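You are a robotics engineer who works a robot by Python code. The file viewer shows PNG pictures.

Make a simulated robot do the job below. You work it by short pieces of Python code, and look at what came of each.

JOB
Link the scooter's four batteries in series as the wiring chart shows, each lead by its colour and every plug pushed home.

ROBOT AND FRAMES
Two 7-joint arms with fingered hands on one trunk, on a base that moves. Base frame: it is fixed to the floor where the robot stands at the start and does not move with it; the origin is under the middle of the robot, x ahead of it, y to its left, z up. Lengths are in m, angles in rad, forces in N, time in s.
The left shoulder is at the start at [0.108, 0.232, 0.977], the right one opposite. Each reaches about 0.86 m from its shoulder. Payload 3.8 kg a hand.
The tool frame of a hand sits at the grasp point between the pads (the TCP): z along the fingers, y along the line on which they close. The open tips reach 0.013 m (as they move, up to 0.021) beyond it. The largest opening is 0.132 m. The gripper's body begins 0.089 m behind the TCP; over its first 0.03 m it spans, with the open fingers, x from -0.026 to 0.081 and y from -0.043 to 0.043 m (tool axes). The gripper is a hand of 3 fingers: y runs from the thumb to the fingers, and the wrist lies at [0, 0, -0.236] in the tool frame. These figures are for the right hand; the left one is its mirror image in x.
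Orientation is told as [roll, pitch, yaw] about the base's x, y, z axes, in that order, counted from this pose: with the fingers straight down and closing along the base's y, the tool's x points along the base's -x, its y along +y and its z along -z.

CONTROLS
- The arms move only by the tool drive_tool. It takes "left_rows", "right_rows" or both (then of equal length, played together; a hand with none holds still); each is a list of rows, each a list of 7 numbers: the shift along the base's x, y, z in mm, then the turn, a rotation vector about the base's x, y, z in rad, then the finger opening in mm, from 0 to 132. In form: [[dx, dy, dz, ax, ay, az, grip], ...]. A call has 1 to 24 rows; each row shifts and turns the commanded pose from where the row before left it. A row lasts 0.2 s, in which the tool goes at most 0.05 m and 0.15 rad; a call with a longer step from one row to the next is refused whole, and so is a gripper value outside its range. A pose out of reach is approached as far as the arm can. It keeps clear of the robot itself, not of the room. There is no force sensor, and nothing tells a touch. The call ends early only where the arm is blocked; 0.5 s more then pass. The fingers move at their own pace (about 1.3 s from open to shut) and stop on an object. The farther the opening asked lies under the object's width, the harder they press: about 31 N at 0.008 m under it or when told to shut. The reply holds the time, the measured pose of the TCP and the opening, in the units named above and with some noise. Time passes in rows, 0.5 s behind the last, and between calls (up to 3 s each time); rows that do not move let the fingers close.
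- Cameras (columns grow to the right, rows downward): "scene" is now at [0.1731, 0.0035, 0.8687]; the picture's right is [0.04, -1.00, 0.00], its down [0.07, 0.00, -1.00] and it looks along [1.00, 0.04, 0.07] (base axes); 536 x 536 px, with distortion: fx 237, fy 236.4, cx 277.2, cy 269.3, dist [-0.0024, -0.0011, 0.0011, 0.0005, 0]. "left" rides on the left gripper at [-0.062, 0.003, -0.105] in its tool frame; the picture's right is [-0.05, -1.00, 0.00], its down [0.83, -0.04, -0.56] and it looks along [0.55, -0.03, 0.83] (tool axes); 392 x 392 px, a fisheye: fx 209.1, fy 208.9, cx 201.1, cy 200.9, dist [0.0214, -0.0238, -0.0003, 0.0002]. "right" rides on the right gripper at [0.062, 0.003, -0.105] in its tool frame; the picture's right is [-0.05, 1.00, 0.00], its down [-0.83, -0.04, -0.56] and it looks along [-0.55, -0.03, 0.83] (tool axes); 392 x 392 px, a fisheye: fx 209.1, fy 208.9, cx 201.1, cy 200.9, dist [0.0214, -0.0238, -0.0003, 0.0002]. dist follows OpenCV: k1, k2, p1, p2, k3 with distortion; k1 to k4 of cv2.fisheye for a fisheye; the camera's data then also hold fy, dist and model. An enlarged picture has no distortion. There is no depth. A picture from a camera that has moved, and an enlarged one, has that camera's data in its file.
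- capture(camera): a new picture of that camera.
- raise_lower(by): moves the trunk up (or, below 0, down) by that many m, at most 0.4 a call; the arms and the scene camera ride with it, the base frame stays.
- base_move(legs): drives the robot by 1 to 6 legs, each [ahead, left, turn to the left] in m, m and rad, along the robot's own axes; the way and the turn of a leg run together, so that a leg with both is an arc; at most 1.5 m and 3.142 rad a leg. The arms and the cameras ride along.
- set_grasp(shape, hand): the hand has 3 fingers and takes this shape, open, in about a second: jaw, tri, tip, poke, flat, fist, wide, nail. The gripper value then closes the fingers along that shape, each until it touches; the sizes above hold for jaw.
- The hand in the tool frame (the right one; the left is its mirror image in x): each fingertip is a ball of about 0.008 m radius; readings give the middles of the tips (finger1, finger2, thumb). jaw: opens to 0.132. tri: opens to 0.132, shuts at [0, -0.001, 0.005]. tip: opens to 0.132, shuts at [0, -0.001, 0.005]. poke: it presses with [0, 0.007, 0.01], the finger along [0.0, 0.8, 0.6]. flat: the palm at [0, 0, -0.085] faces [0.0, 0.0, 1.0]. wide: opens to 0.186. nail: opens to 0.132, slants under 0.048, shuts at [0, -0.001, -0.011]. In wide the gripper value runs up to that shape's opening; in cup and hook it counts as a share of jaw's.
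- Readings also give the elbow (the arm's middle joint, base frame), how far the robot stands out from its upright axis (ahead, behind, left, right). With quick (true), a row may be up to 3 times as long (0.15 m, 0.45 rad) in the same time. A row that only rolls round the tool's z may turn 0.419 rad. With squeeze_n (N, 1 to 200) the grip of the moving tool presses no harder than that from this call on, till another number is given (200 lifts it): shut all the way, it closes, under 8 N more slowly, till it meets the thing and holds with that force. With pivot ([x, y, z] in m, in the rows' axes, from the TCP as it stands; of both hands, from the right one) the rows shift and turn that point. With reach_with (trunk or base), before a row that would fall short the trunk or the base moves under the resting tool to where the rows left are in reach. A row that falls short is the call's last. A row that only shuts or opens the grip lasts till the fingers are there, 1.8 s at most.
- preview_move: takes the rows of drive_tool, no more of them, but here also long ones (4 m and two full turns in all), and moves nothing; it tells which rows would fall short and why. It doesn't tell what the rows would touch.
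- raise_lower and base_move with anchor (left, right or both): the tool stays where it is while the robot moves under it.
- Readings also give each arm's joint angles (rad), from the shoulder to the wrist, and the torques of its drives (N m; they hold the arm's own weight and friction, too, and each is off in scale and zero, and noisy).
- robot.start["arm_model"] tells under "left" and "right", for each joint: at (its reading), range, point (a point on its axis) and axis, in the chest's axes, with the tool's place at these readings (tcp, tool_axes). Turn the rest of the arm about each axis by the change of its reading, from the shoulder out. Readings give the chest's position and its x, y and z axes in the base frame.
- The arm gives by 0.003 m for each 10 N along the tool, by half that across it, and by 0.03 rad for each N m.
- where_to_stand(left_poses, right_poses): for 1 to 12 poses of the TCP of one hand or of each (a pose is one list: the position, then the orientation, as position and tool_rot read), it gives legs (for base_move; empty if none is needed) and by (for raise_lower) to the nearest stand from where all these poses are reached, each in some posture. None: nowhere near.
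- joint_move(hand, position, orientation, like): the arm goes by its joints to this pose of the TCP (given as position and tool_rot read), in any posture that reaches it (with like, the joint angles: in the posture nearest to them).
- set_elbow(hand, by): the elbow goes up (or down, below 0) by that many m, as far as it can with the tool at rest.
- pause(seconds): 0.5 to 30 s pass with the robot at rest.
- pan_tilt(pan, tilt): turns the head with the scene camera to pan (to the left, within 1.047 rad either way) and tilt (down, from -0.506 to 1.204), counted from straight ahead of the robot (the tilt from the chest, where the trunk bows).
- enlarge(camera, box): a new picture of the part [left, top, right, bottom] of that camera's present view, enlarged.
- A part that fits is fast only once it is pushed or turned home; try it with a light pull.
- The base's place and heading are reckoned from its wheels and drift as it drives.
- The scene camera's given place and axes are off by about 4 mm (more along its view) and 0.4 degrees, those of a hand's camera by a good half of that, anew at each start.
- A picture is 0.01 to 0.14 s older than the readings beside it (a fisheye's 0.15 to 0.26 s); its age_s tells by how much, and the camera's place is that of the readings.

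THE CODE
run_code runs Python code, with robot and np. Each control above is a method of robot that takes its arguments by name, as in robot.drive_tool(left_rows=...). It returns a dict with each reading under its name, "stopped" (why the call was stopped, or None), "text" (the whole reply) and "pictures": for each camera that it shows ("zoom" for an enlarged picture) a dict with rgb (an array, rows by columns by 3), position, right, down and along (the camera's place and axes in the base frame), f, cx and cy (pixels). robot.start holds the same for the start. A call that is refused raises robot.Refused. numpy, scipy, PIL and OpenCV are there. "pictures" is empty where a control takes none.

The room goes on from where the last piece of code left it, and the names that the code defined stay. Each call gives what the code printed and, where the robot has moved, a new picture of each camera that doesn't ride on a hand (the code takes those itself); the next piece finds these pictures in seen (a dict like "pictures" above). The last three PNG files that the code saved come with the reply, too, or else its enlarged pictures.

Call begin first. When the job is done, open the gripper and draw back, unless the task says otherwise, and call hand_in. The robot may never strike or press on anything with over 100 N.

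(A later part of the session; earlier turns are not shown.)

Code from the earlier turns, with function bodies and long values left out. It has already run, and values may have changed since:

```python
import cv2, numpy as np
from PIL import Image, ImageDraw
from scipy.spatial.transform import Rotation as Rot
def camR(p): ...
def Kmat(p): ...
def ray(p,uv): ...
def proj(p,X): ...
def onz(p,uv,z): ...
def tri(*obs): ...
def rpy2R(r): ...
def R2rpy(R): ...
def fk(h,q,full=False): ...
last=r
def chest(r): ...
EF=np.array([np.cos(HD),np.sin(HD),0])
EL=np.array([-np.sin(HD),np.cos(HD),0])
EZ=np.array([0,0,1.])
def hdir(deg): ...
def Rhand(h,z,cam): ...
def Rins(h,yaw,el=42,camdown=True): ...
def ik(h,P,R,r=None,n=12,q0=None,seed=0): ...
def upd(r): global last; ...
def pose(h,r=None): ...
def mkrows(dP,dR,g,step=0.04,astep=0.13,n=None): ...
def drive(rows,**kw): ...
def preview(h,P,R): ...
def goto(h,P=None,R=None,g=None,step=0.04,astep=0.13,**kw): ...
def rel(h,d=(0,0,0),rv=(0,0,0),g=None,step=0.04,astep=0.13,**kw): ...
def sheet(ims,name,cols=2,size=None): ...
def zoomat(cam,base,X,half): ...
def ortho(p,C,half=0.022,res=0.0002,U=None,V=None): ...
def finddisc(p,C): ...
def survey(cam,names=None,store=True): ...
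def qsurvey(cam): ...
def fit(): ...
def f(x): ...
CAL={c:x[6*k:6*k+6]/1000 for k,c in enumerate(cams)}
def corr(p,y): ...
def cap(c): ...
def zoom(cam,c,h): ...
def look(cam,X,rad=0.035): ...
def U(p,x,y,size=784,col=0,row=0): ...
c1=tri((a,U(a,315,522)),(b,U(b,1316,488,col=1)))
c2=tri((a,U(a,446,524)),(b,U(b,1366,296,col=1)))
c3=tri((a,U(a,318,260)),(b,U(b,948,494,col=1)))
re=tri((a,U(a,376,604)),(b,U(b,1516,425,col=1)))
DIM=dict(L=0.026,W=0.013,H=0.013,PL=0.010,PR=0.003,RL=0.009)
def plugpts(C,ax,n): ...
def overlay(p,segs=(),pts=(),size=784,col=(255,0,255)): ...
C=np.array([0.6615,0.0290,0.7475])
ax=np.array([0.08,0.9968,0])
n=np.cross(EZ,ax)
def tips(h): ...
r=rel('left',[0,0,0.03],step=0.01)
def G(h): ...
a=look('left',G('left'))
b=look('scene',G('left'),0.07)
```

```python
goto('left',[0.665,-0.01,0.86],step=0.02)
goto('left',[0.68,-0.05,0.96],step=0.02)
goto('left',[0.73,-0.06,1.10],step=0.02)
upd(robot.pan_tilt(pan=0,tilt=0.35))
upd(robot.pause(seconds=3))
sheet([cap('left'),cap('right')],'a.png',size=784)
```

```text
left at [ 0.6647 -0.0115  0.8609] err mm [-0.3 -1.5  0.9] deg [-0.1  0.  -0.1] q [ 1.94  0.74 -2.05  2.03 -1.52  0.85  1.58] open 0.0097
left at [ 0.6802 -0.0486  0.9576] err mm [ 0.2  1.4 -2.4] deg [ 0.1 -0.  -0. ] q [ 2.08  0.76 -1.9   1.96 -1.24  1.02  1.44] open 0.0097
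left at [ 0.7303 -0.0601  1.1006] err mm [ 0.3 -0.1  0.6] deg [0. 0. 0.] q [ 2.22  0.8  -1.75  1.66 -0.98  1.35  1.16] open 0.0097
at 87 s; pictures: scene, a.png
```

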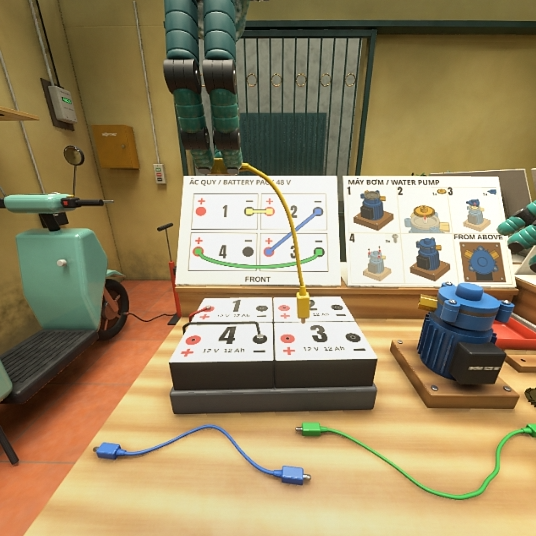

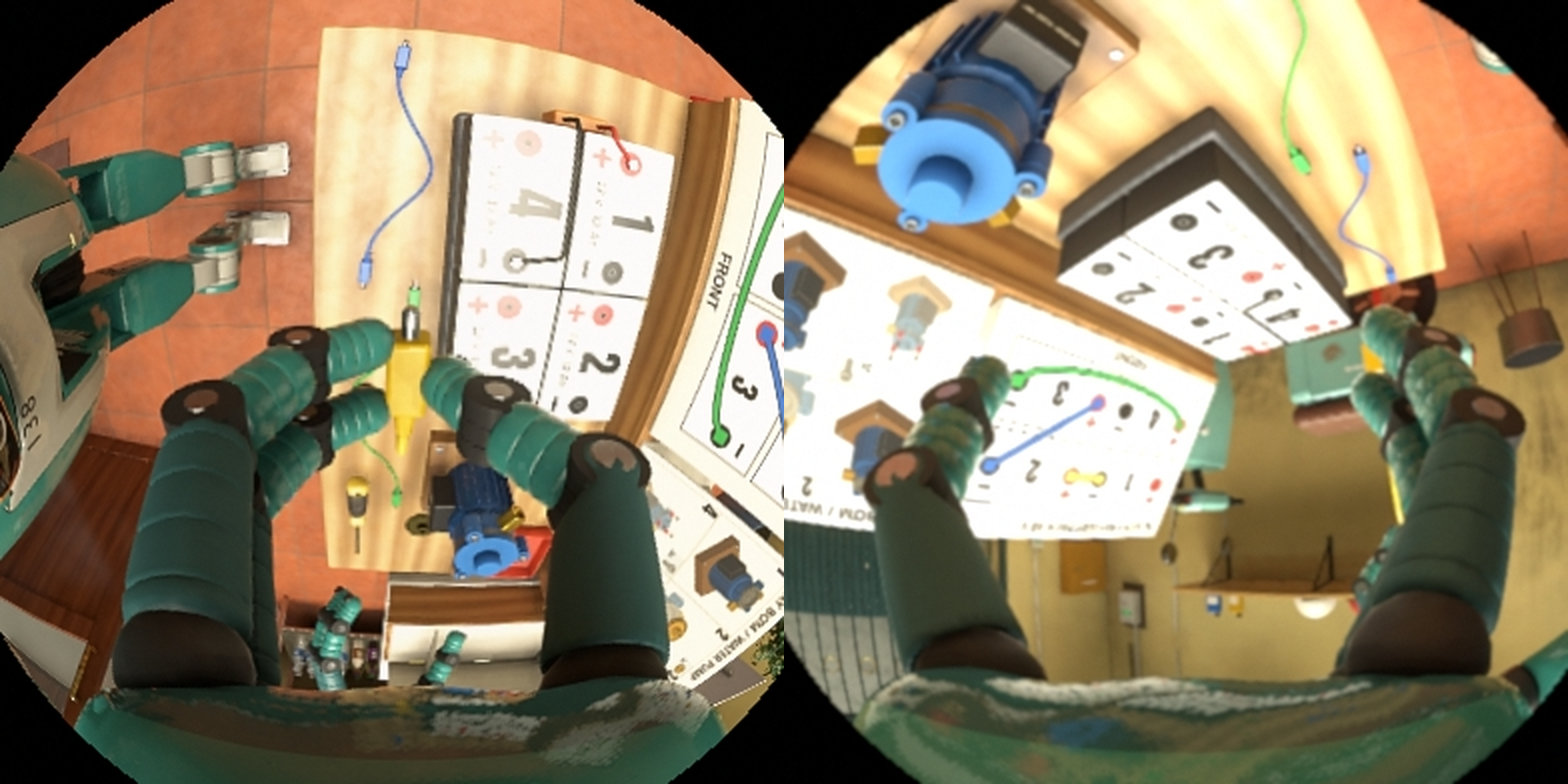

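```python
s=seen['scene']; s=corr(s,CAL['scene']); o_,d_=ray(s,(304,304)); PL,_=pose('left')
t=((PL-o_)@EF)/(d_@EF); X=o_+t*d_; print(X)
R=Rins('right',90,42); P=X-0.06*R[:,2]
print(preview('right',P,R)['text'])
goto('right',P,R,g=45); upd(robot.pause(seconds=1))
a=look('right',X); b=look('scene',X); sheet([a,b],'a.png',size=784)
```

```text
[ 0.7231 -0.1362  0.9597]
every row is in reach
right fingertips at the last pose, as now bent (base frame): [[0.656, -0.18, 0.988], [0.657, -0.164, 1.006], [0.784, -0.185, 0.997]]
right at [ 0.7197 -0.1823  1.0004] err mm [ 1.  -1.7  0.6] deg [-0.2 -0.2 -0.1] q [ 1.62  1.25 -1.62  1.92 -0.72  0.64  0.5 ] open 0.051
at 90 s; pictures: scene, a.png
```

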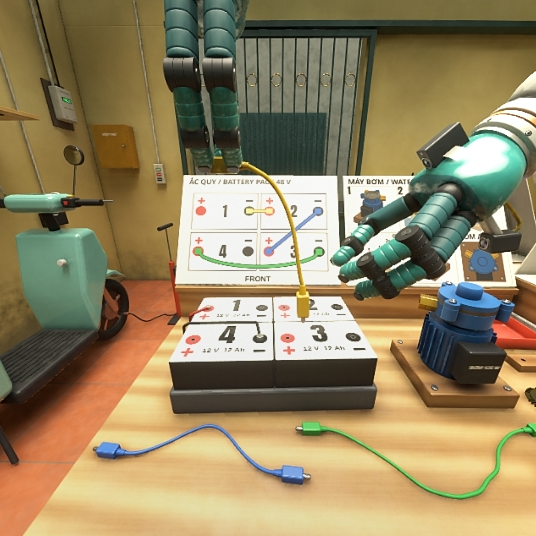

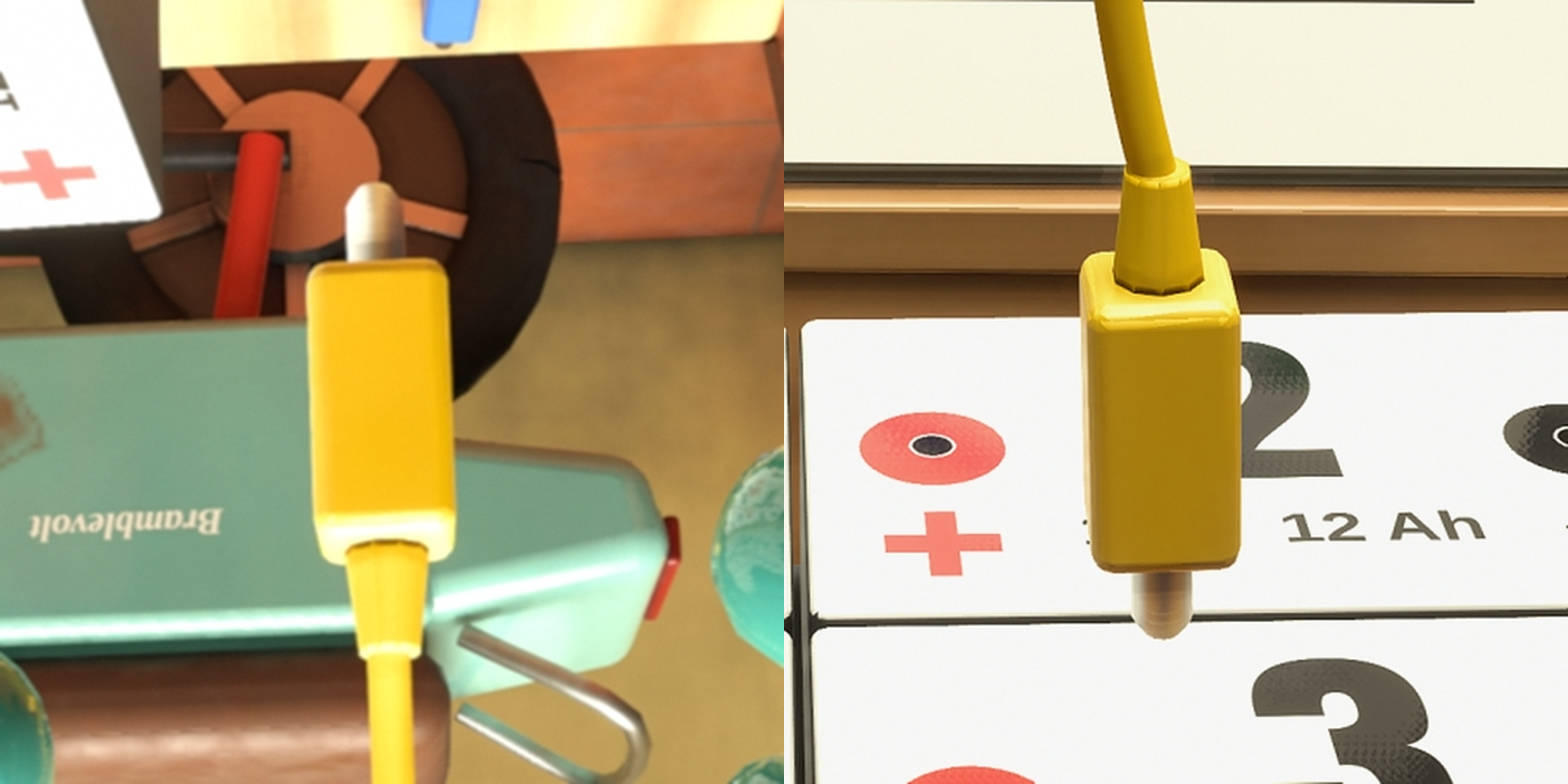

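```python
def plugfrom(tobs,eobs):
    T_,e1=tri(*tobs); E_,e2=tri(*eobs); ax=T_-E_; L=np.linalg.norm(ax); ax/=L
    print('tip',T_,(e1*1000).round(1),'end',E_,(e2*1000).round(1),'len',round(L*1000,1),'ax',ax)
    return (T_+E_)/2,ax
C,ax=plugfrom([(a,U(a,374,188)),(b,U(b,1162,633,col=1))],[(a,U(a,390,651)),(b,U(b,1157,173,col=1))])
sheet([overlay(p,plugpts(C,ax,EF)) for p in (a,b)],'a.png',size=784)
TH=np.radians(42); BACK=0.004
def graspfor(h,C,ax,appr,th=TH,back=BACK):
    # appr: direction the hand points in, square to the plug's axis
    ap=np.array(appr,float); ap=ap-ax*(ap@ax); ap/=np.linalg.norm(ap)
    z=ap*np.cos(th)+ax*np.sin(th); R=Rhand(h,z,ax); return C-back*ax-0.005*z,R
P,R=graspfor('right',C,ax,EL); print(C,P,R2rpy(R))
```

```text
tip [ 0.7237 -0.1358  0.9362] [0.7 0.7] end [ 0.724  -0.1338  0.981 ] [0.7 0.7] len 44.8 ax [-0.0082 -0.0455 -0.9989]
[ 0.7238 -0.1348  0.9586] [ 0.7235 -0.1381  0.9661] [ 0.0053 -0.7916  1.47  ]
at 90 s; pictures: a.png
```

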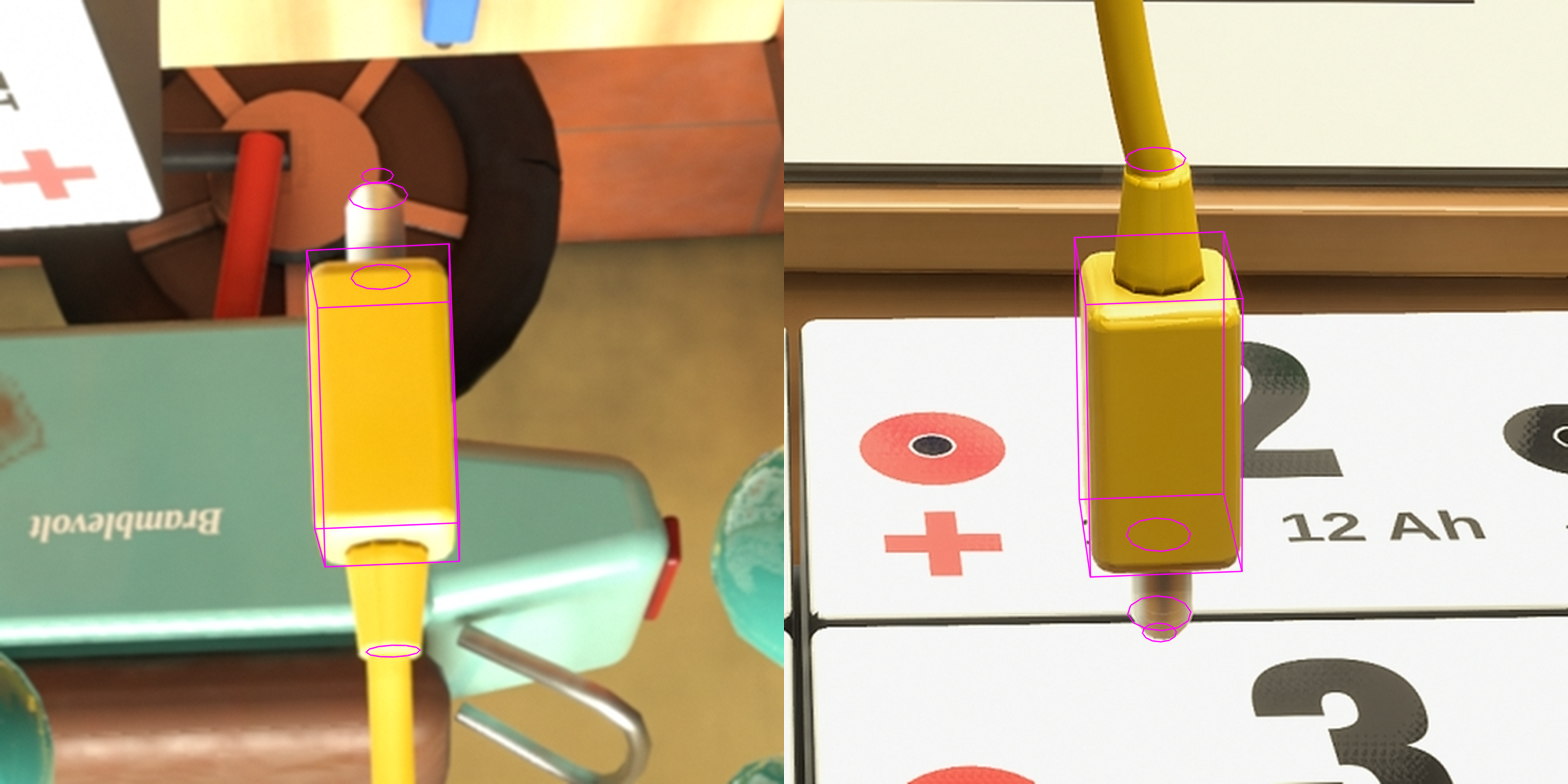

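```python
TH=np.radians(40); BACK=0.0035
P,R=graspfor('right',C,ax,EL,TH,BACK)
goto('right',P-0.02*R[:,2],R,g=32,step=0.015)
goto('right',P,R,step=0.007); upd(robot.pause(seconds=0.5))
a=look('right',C); b=look('scene',C,0.045); sheet([overlay(p,plugpts(C,ax,EF),tips('right')) for p in (a,b)],'a.png',size=784)
def inplug(X,C,ax,n): 
    n=n-ax*(n@ax); n/=np.linalg.norm(n); return ((np.atleast_2d(X)-C)@np.array([ax,n,np.cross(ax,n)]).T*1000).round(1)
print(inplug(tips('right'),C,ax,EF))
```

```text
right at [ 0.7219 -0.1515  0.9784] err mm [-0.3  1.4 -0.6] deg [0.2 0.  0.3] q [ 1.62  1.15 -1.65  1.9  -0.76  0.57  0.55] open 0.0296
right at [ 0.7226 -0.1387  0.9662] err mm [-0.9 -0.4  0.7] deg [-0.3  0.  -0.4] q [ 1.64  1.1  -1.68  1.9  -0.8   0.52  0.59] open 0.0314
[[  4.9 -24.7   8. ]
 [-13.4 -24.1  -7.4]
 [ -5.6  24.1   1.7]]
at 92 s; pictures: scene, a.png
```

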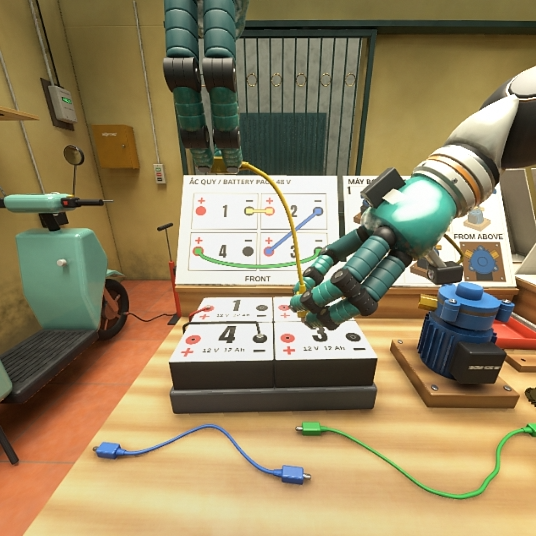

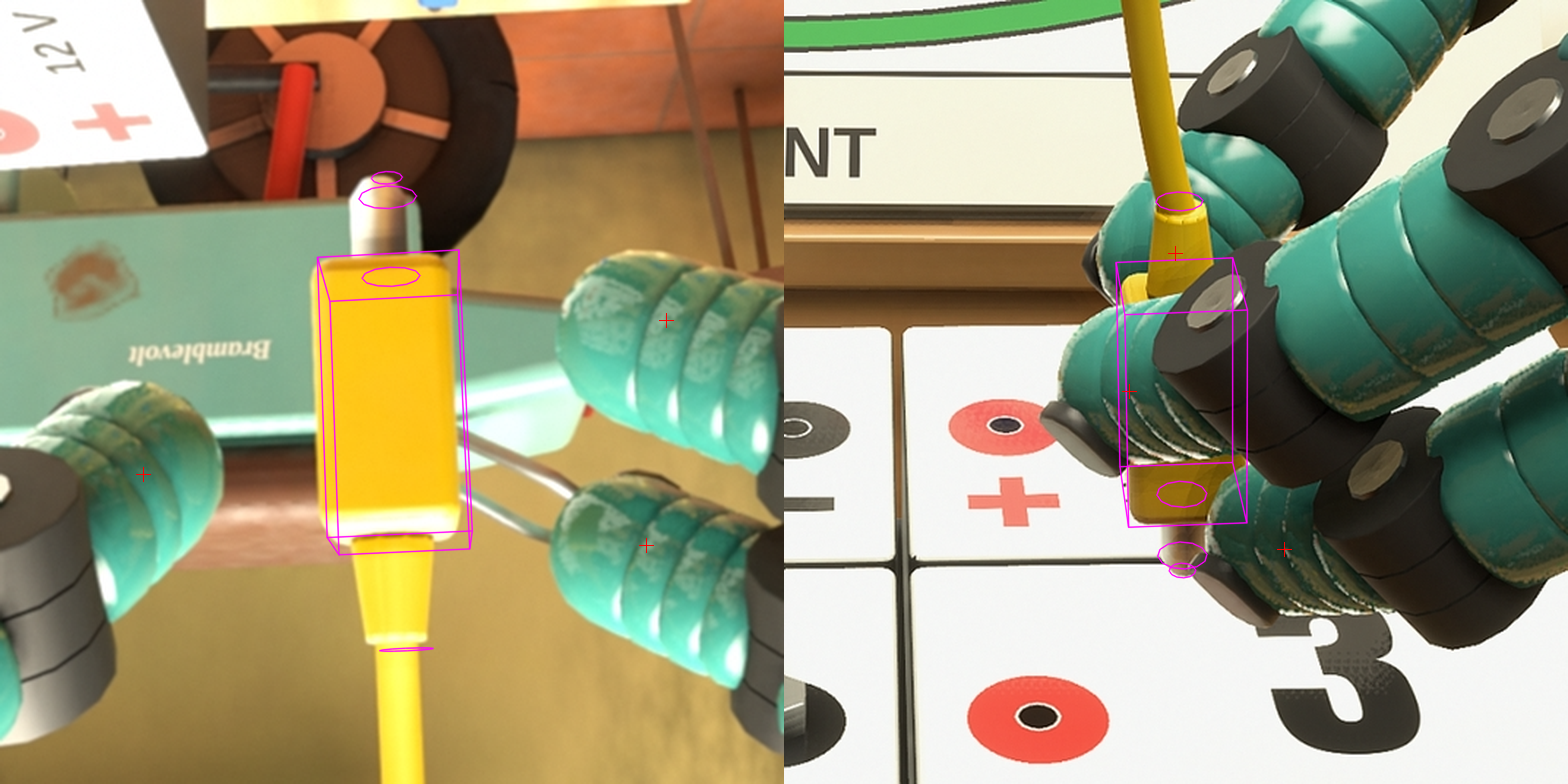

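```python
rel('right',EF*0.001+EL*0.0005-EZ*0.001)
r=rel('right',g=18)
r=rel('right',g=0,squeeze_n=15); upd(robot.pause(seconds=0.5)); print(last['right_opening'],last['right_fingertips'])
a=look('right',C); b=look('scene',C,0.045); sheet([overlay(p,plugpts(C,ax,EF),tips('right')) for p in (a,b)],'a.png',size=784)
print(inplug(tips('right'),C,ax,EF))
```

```text
0.0099 [[0.0119, 0.011, 0.0048], [-0.012, 0.0123, 0.0044], [0.0006, -0.0131, 0.0031]]
[[  5.8 -10.7   8.1]
 [-12.7 -11.9  -7.1]
 [ -3.9  13.4   2.2]]
at 96 s; pictures: scene, a.png
```

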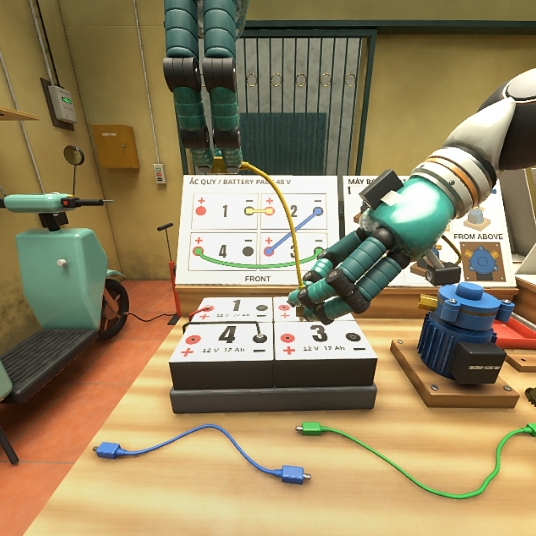

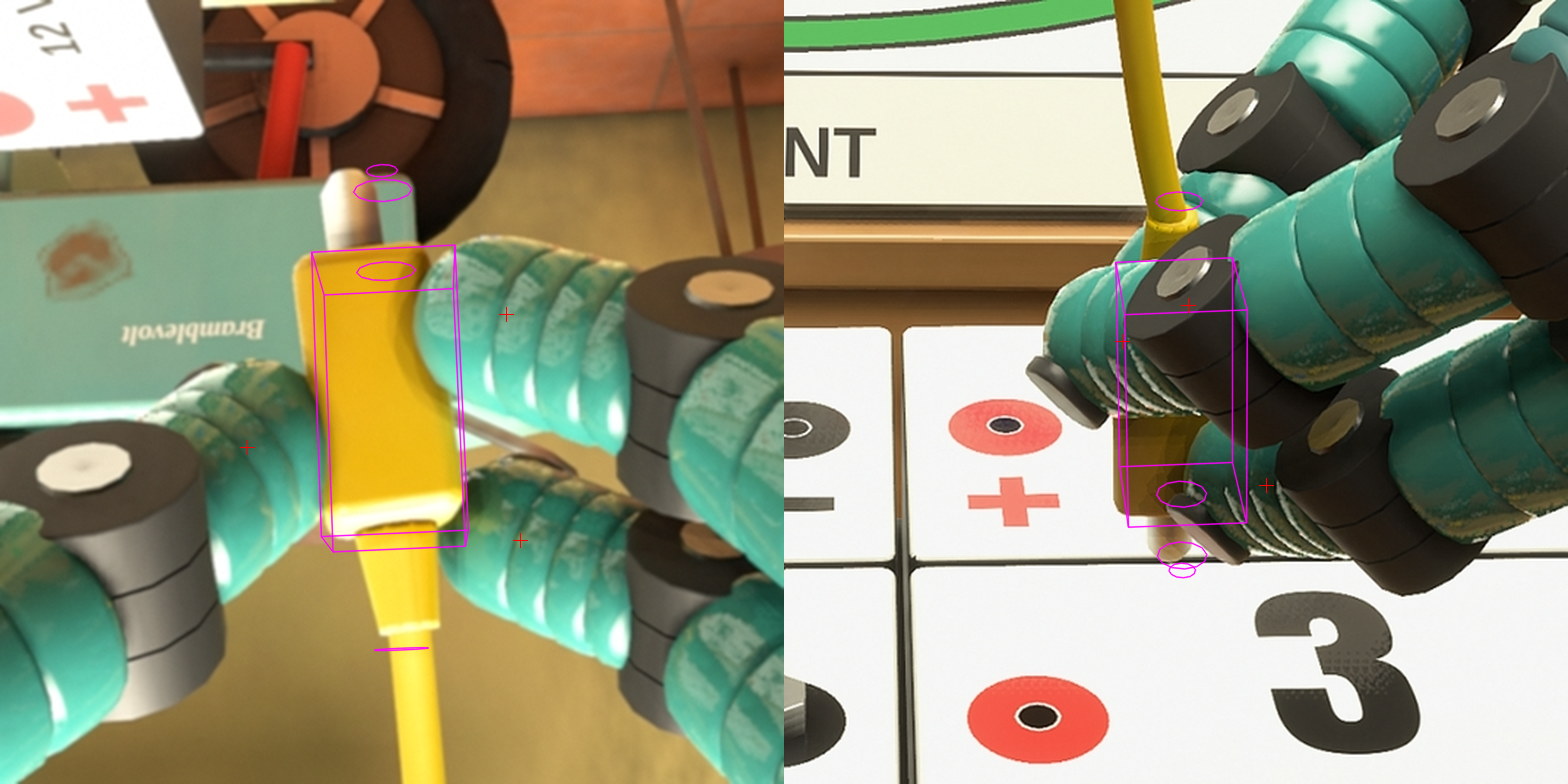

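```python
C,ax=plugfrom([(a,U(a,347,174)),(b,U(b,1166,554,col=1))],[(a,U(a,409,627)),(b,U(b,1170,221,col=1))])
def camframe(p,C,ax): R=camR(p); return R.T@(C-p['position']),R.T@ax
HELD={}; HELD['right']=camframe(a,C,ax)
P,T=pose('right'); print(T.T@(C-P),T.T@ax)
goto('left',[0.735,-0.035,1.04],step=0.015)
goto('left',[0.735,-0.005,0.975],step=0.015)
s1=cap('scene')
rel('left',g=30); rel('left',[0,0.01,0.05],step=0.02); upd(robot.pause(seconds=3))
sheet([s1,cap('left')],'a.png',size=784)
```

```text
tip [ 0.7273 -0.1347  0.9353] [0.2 0.2] end [ 0.7233 -0.1327  0.9795] [0. 0.] len 44.5 ax [ 0.0889 -0.046  -0.995 ]
[ 0.0022 -0.001   0.0089] [ 0.7534 -0.0966  0.6504]
left at [ 0.7354 -0.0354  1.041 ] err mm [ 0.4 -0.4  1. ] deg [-0.1  0.   0.1] q [ 2.14  0.85 -1.8   1.76 -1.08  1.24  1.19] open 0.0101
left at [ 0.7338 -0.0057  0.9748] err mm [-1.2 -0.7 -0.2] deg [ 0.   0.  -0.1] q [ 2.06  0.88 -1.89  1.85 -1.2   1.1   1.21] open 0.0101
at 105 s; pictures: scene, a.png
```

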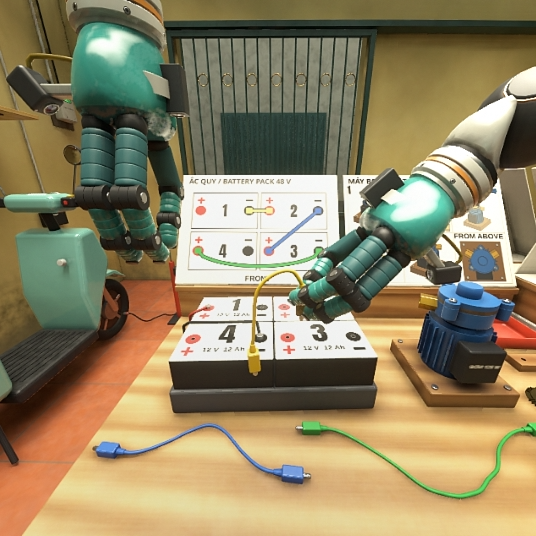

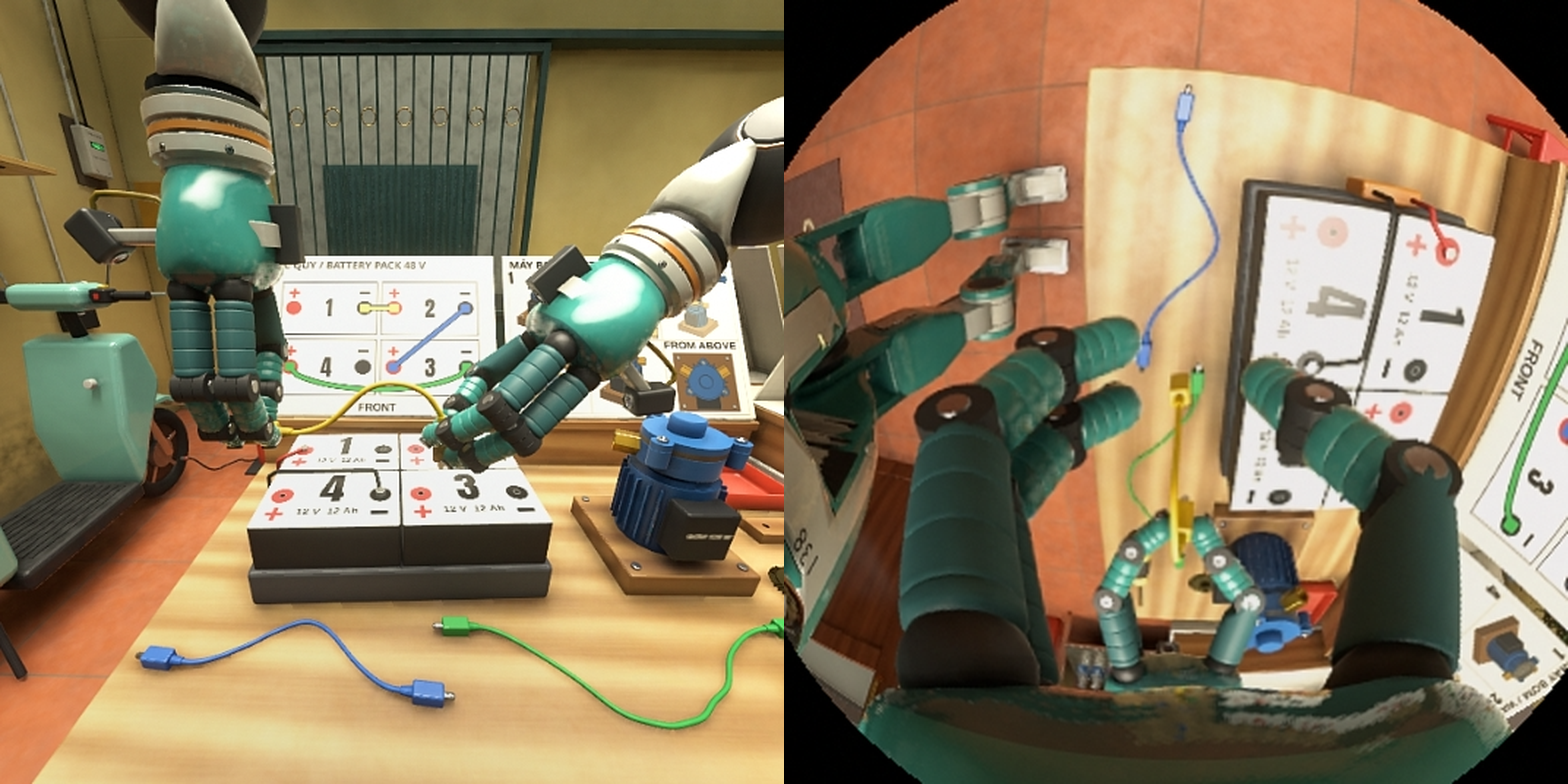

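```python
s=corr(seen['scene'],CAL['scene']); o_,d_=ray(s,(254,360)); t=((C-o_)@EF)/(d_@EF); X=o_+t*d_; print(X)
R=Rins('left',-90,40); P=X-0.055*R[:,2]
print(preview('left',P,R)['text'])
goto('left',P,R,g=40); upd(robot.pause(seconds=1))
a=look('left',X); b=look('scene',X); sheet([a,b],'a.png',size=784)
```

```text
[ 0.7304 -0.0814  0.8822]
every row is in reach
left fingertips at the last pose, as now bent (base frame): [[0.713, -0.034, 0.905], [0.711, -0.049, 0.923], [0.759, -0.045, 0.914]]
left at [ 0.736  -0.0388  0.9173] err mm [ 1.5  0.7 -0.2] deg [-0.  -0.1 -0.1] q [ 1.35  1.15 -1.5   1.84 -0.83  0.59  0.41] open 0.0396
at 108 s; pictures: scene, a.png
```

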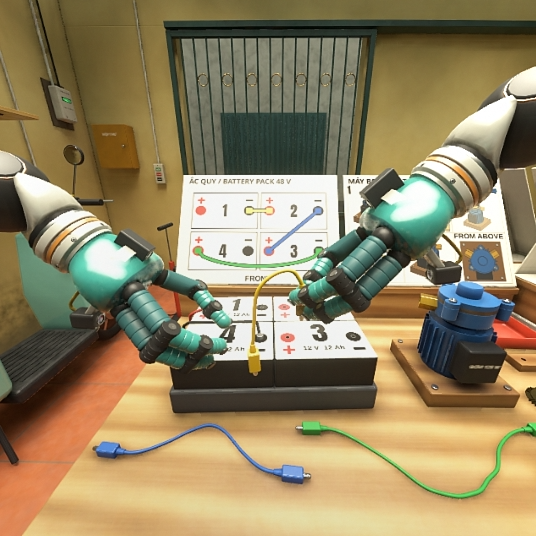

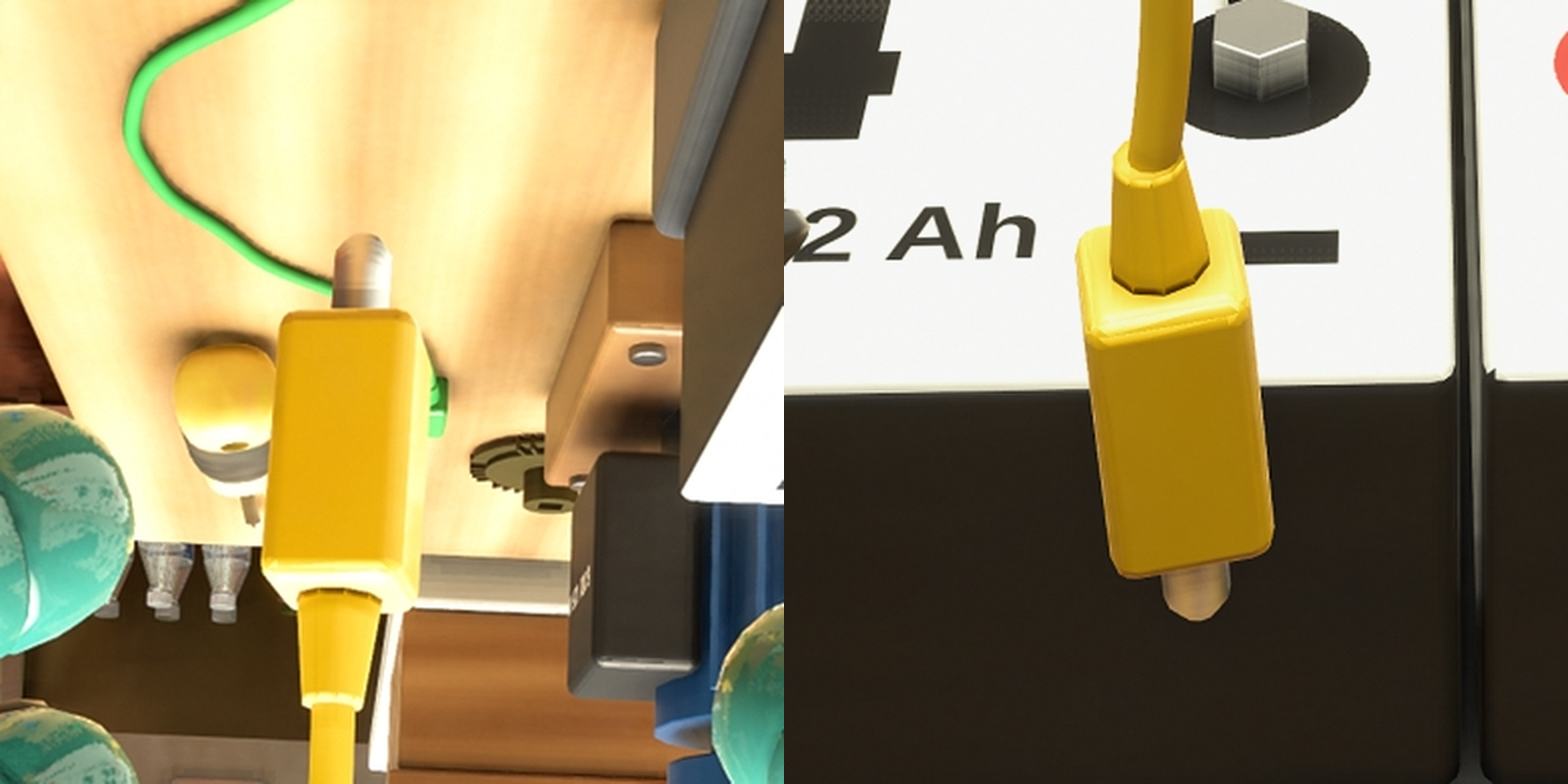

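```python
DIM.update(L=0.025,PL=0.010,RL=0.010)
C,ax=plugfrom([(a,U(a,363,240)),(b,U(b,1198,612,col=1))],[(a,U(a,333,701)),(b,U(b,1150,165,col=1))])
n=hdir(14); o1=[overlay(p,plugpts(C,ax,n)) for p in (a,b)]
BACK=0.003
P,R=graspfor('left',C,ax,hdir(-76),TH,BACK)
goto('left',P-0.025*R[:,2],R,g=32,step=0.015)
goto('left',P,R,step=0.007); upd(robot.pause(seconds=0.5))
a=look('left',C); b=look('scene',C,0.045); sheet(o1+[overlay(p,plugpts(C,ax,n),tips('left')) for p in (a,b)],'a.png',size=700)
print(inplug(tips('left'),C,ax,n))
```

```text
tip [ 0.7263 -0.0829  0.864 ] [0.5 0.5] end [ 0.7256 -0.0804  0.9087] [0.5 0.5] len 44.8 ax [ 0.0145 -0.0549 -0.9984]
left at [ 0.7227 -0.0594  0.9064] err mm [ 0.4 -1.7 -0.9] deg [-0.4  0.4  0.3] q [ 1.5   1.16 -1.81  2.04 -1.03  0.1   0.8 ] open 0.0293
left at [ 0.7233 -0.0768  0.8953] err mm [-2.   0.7  3. ] deg [ 0.  -0.3 -0.3] q [ 1.55  1.08 -1.88  2.   -1.04  0.04  0.82] open 0.0315
[[  3.5 -24.8  -8.5]
 [-15.2 -24.4   6.9]
 [ -7.2  23.8  -2.2]]
at 110 s; pictures: scene, a.png
```

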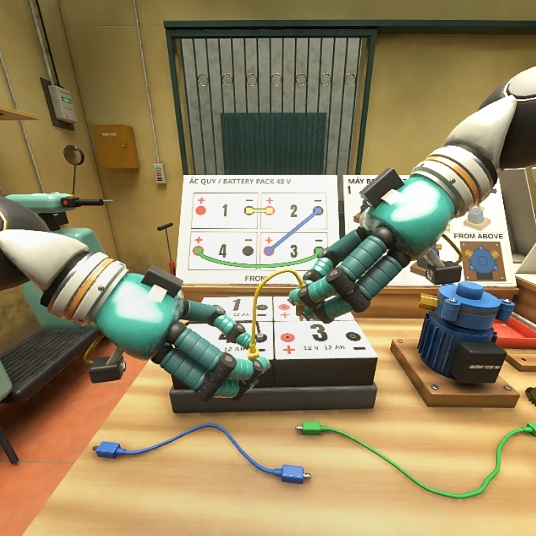

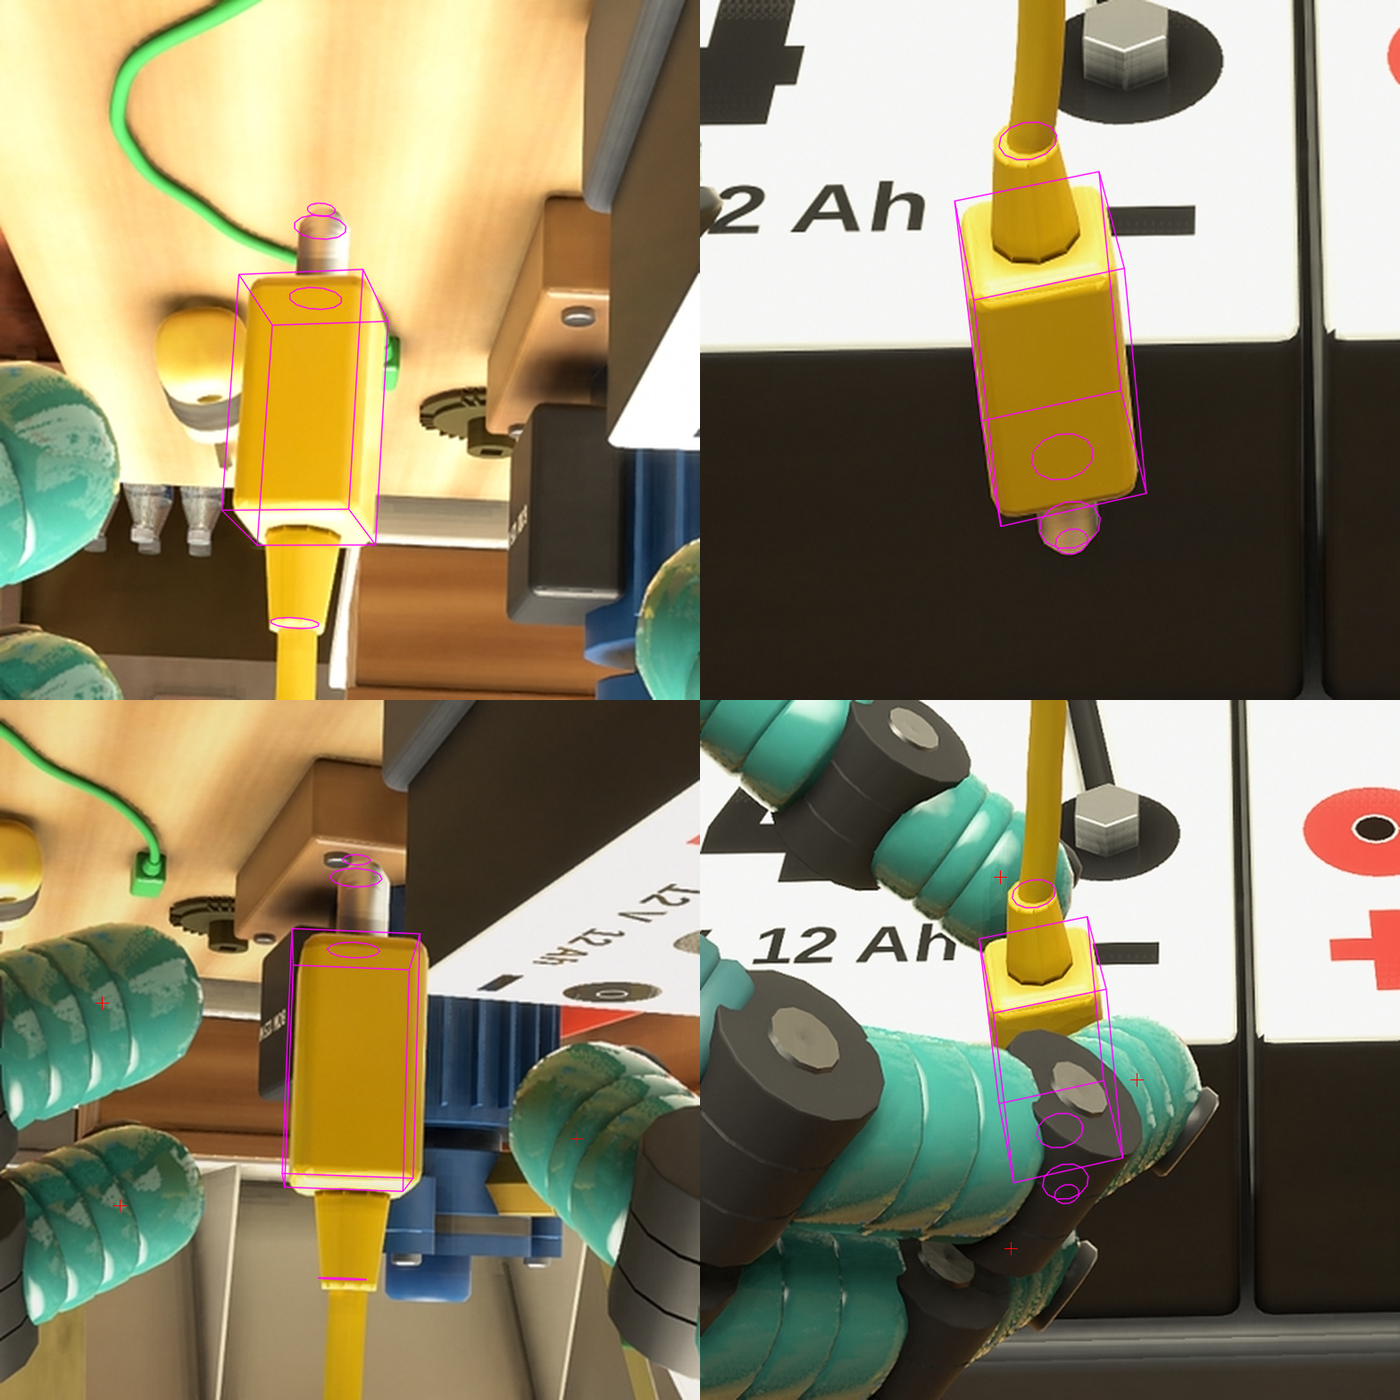

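```python
rel('left',n*0.0012+hdir(-76)*0.0008-EZ*0.0018); upd(robot.pause(seconds=0.5)); print(inplug(tips('left'),C,ax,n))
r=rel('left',g=18)
r=rel('left',g=0,squeeze_n=15); upd(robot.pause(seconds=0.5)); print(last['left_opening'],last['left_fingertips'])
a=look('left',C); b=look('scene',C,0.045); sheet([overlay(p,plugpts(C,ax,n),tips('left')) for p in (a,b)],'a.png',size=784)
print(inplug(tips('left'),C,ax,n))
```

```text
[[  8.3 -23.1  -7.4]
 [-10.4 -22.6   8. ]
 [ -2.4  25.6  -1.1]]
0.0095 [[-0.0123, 0.0121, 0.0048], [0.0117, 0.012, 0.005], [-0.0002, -0.0132, 0.0033]]
[[  8.2 -12.1  -8.1]
 [-10.1 -12.2   7.5]
 [ -2.2  13.1  -1.3]]
at 114 s; pictures: scene, a.png
```

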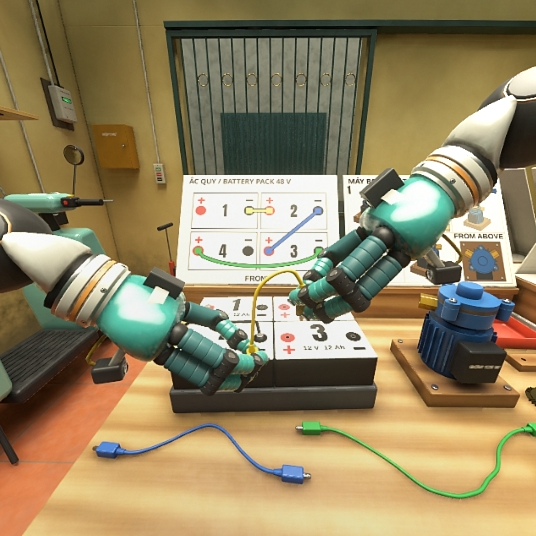

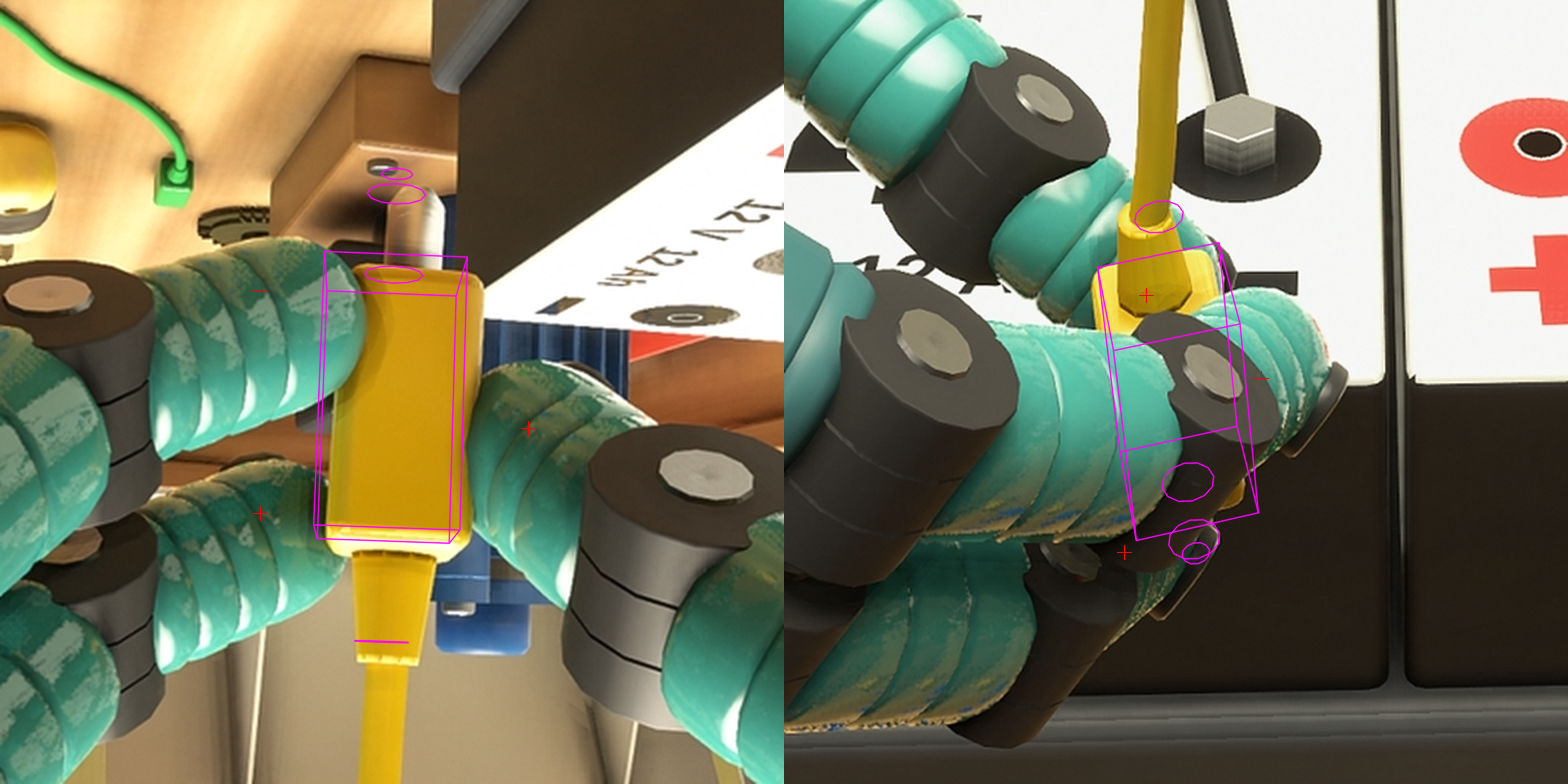

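```python
r=rel('left',g=26); rel('left',EZ*0.003); upd(robot.pause(seconds=1.0))
a0=look('left',C)
r=rel('left',g=18)
r=rel('left',g=0,squeeze_n=15); upd(robot.pause(seconds=0.5)); print(last['left_opening'],last['left_fingertips'])
def mount(h):
    s=1 if h=='right' else -1
    M=np.array([[-0.052,s*0.9986,0],[-s*0.830,-0.044,-0.5557],[-s*0.555,-0.028,0.8314]]).T
    if h=='left': M[:,0]=[-0.052,-0.9986,0]
    u,_,v=np.linalg.svd(M); M=u@v; t=np.array([s*0.062,0.0032,-0.1048])
    return t+M@CAL[h][:3],M@Rot.from_rotvec(CAL[h][3:]).as_matrix()
def toolfrom(p):
    t,M=mount(p['cam']); T=camR(p)@M.T; return p['position']-T@t,T
def vtips(p):
    P,T=toolfrom(p); return P+np.array(last[p['cam']+'_fingertips'])@T.T
a=look('left',C); b=look('scene',C,0.045); print(toolfrom(a)[0],pose('left')[0])
sheet([overlay(a0),overlay(a,(),vtips(a)),overlay(b,(),vtips(a))],'a.png',cols=3,size=600)
```

```text
0.0087 [[-0.0122, 0.0076, 0.0054], [0.0117, 0.0109, 0.004], [-0.0004, -0.011, 0.0015]]
[ 0.7245 -0.0764  0.8936] [ 0.7246 -0.0777  0.894 ]
at 120 s; pictures: scene, a.png
```

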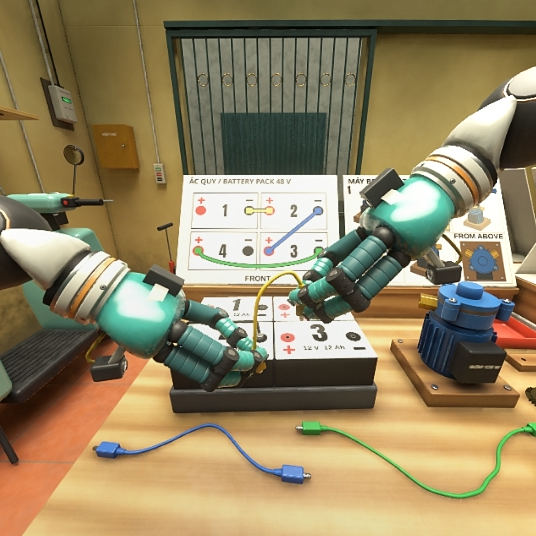

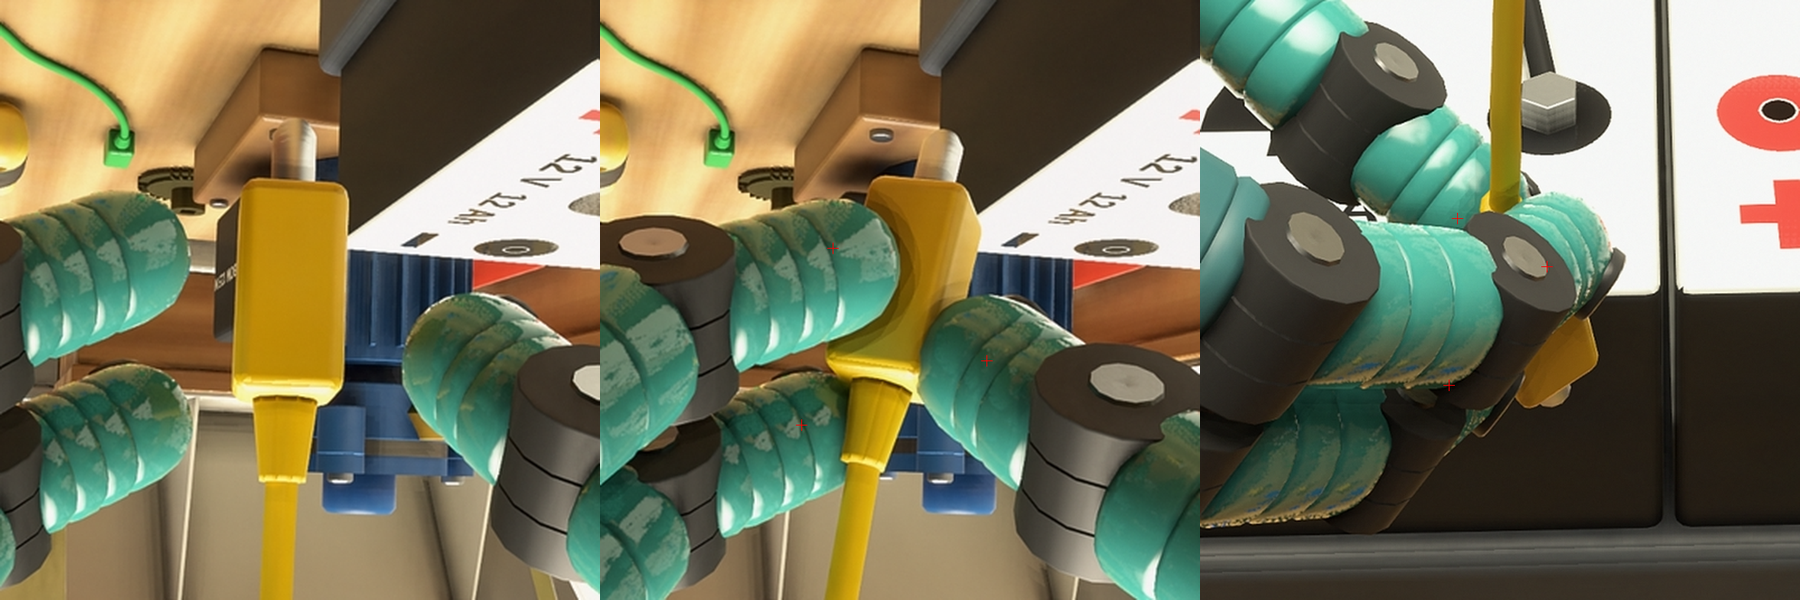

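```python
def mono(p,tip,end,ax,L=0.045):
    o,d1=ray(p,tip);_,d2=ray(p,end); nn=np.cross(d1,d2); nn/=np.linalg.norm(nn); ax=ax-nn*(ax@nn); ax/=np.linalg.norm(ax)
    t=np.linalg.lstsq(np.c_[d1,-d2],ax*L,rcond=None)[0]; return o+(t[0]*d1+t[1]*d2)/2,ax
C0,ax0=mono(a0,U(a0,294,125,600),U(a0,283,480,600),ax)
def nomtips(p,g=0.013):
    P,T=toolfrom(p); return P+np.array([[0.012,g,0.005],[-0.012,g,0.005],[0,-g,0.004]])@T.T
print(C0,ax0,inplug(nomtips(a0),C0,ax0,n))
r=rel('left',g=28); upd(robot.pause(seconds=2.0))
a=look('left',C); b=look('scene',C,0.045)
sheet([overlay(a,plugpts(C0,ax0,n),vtips(a)),overlay(b,plugpts(C0,ax0,n),vtips(a))],'a.png',size=784)
```

```text
[ 0.725  -0.0836  0.8846] [ 0.0128 -0.0552 -0.9984] [[-15.3 -12.5   4.7]
 [  3.1 -12.3 -10.7]
 [ -7.   13.6  -3.6]]
at 123 s; pictures: scene, a.png
```

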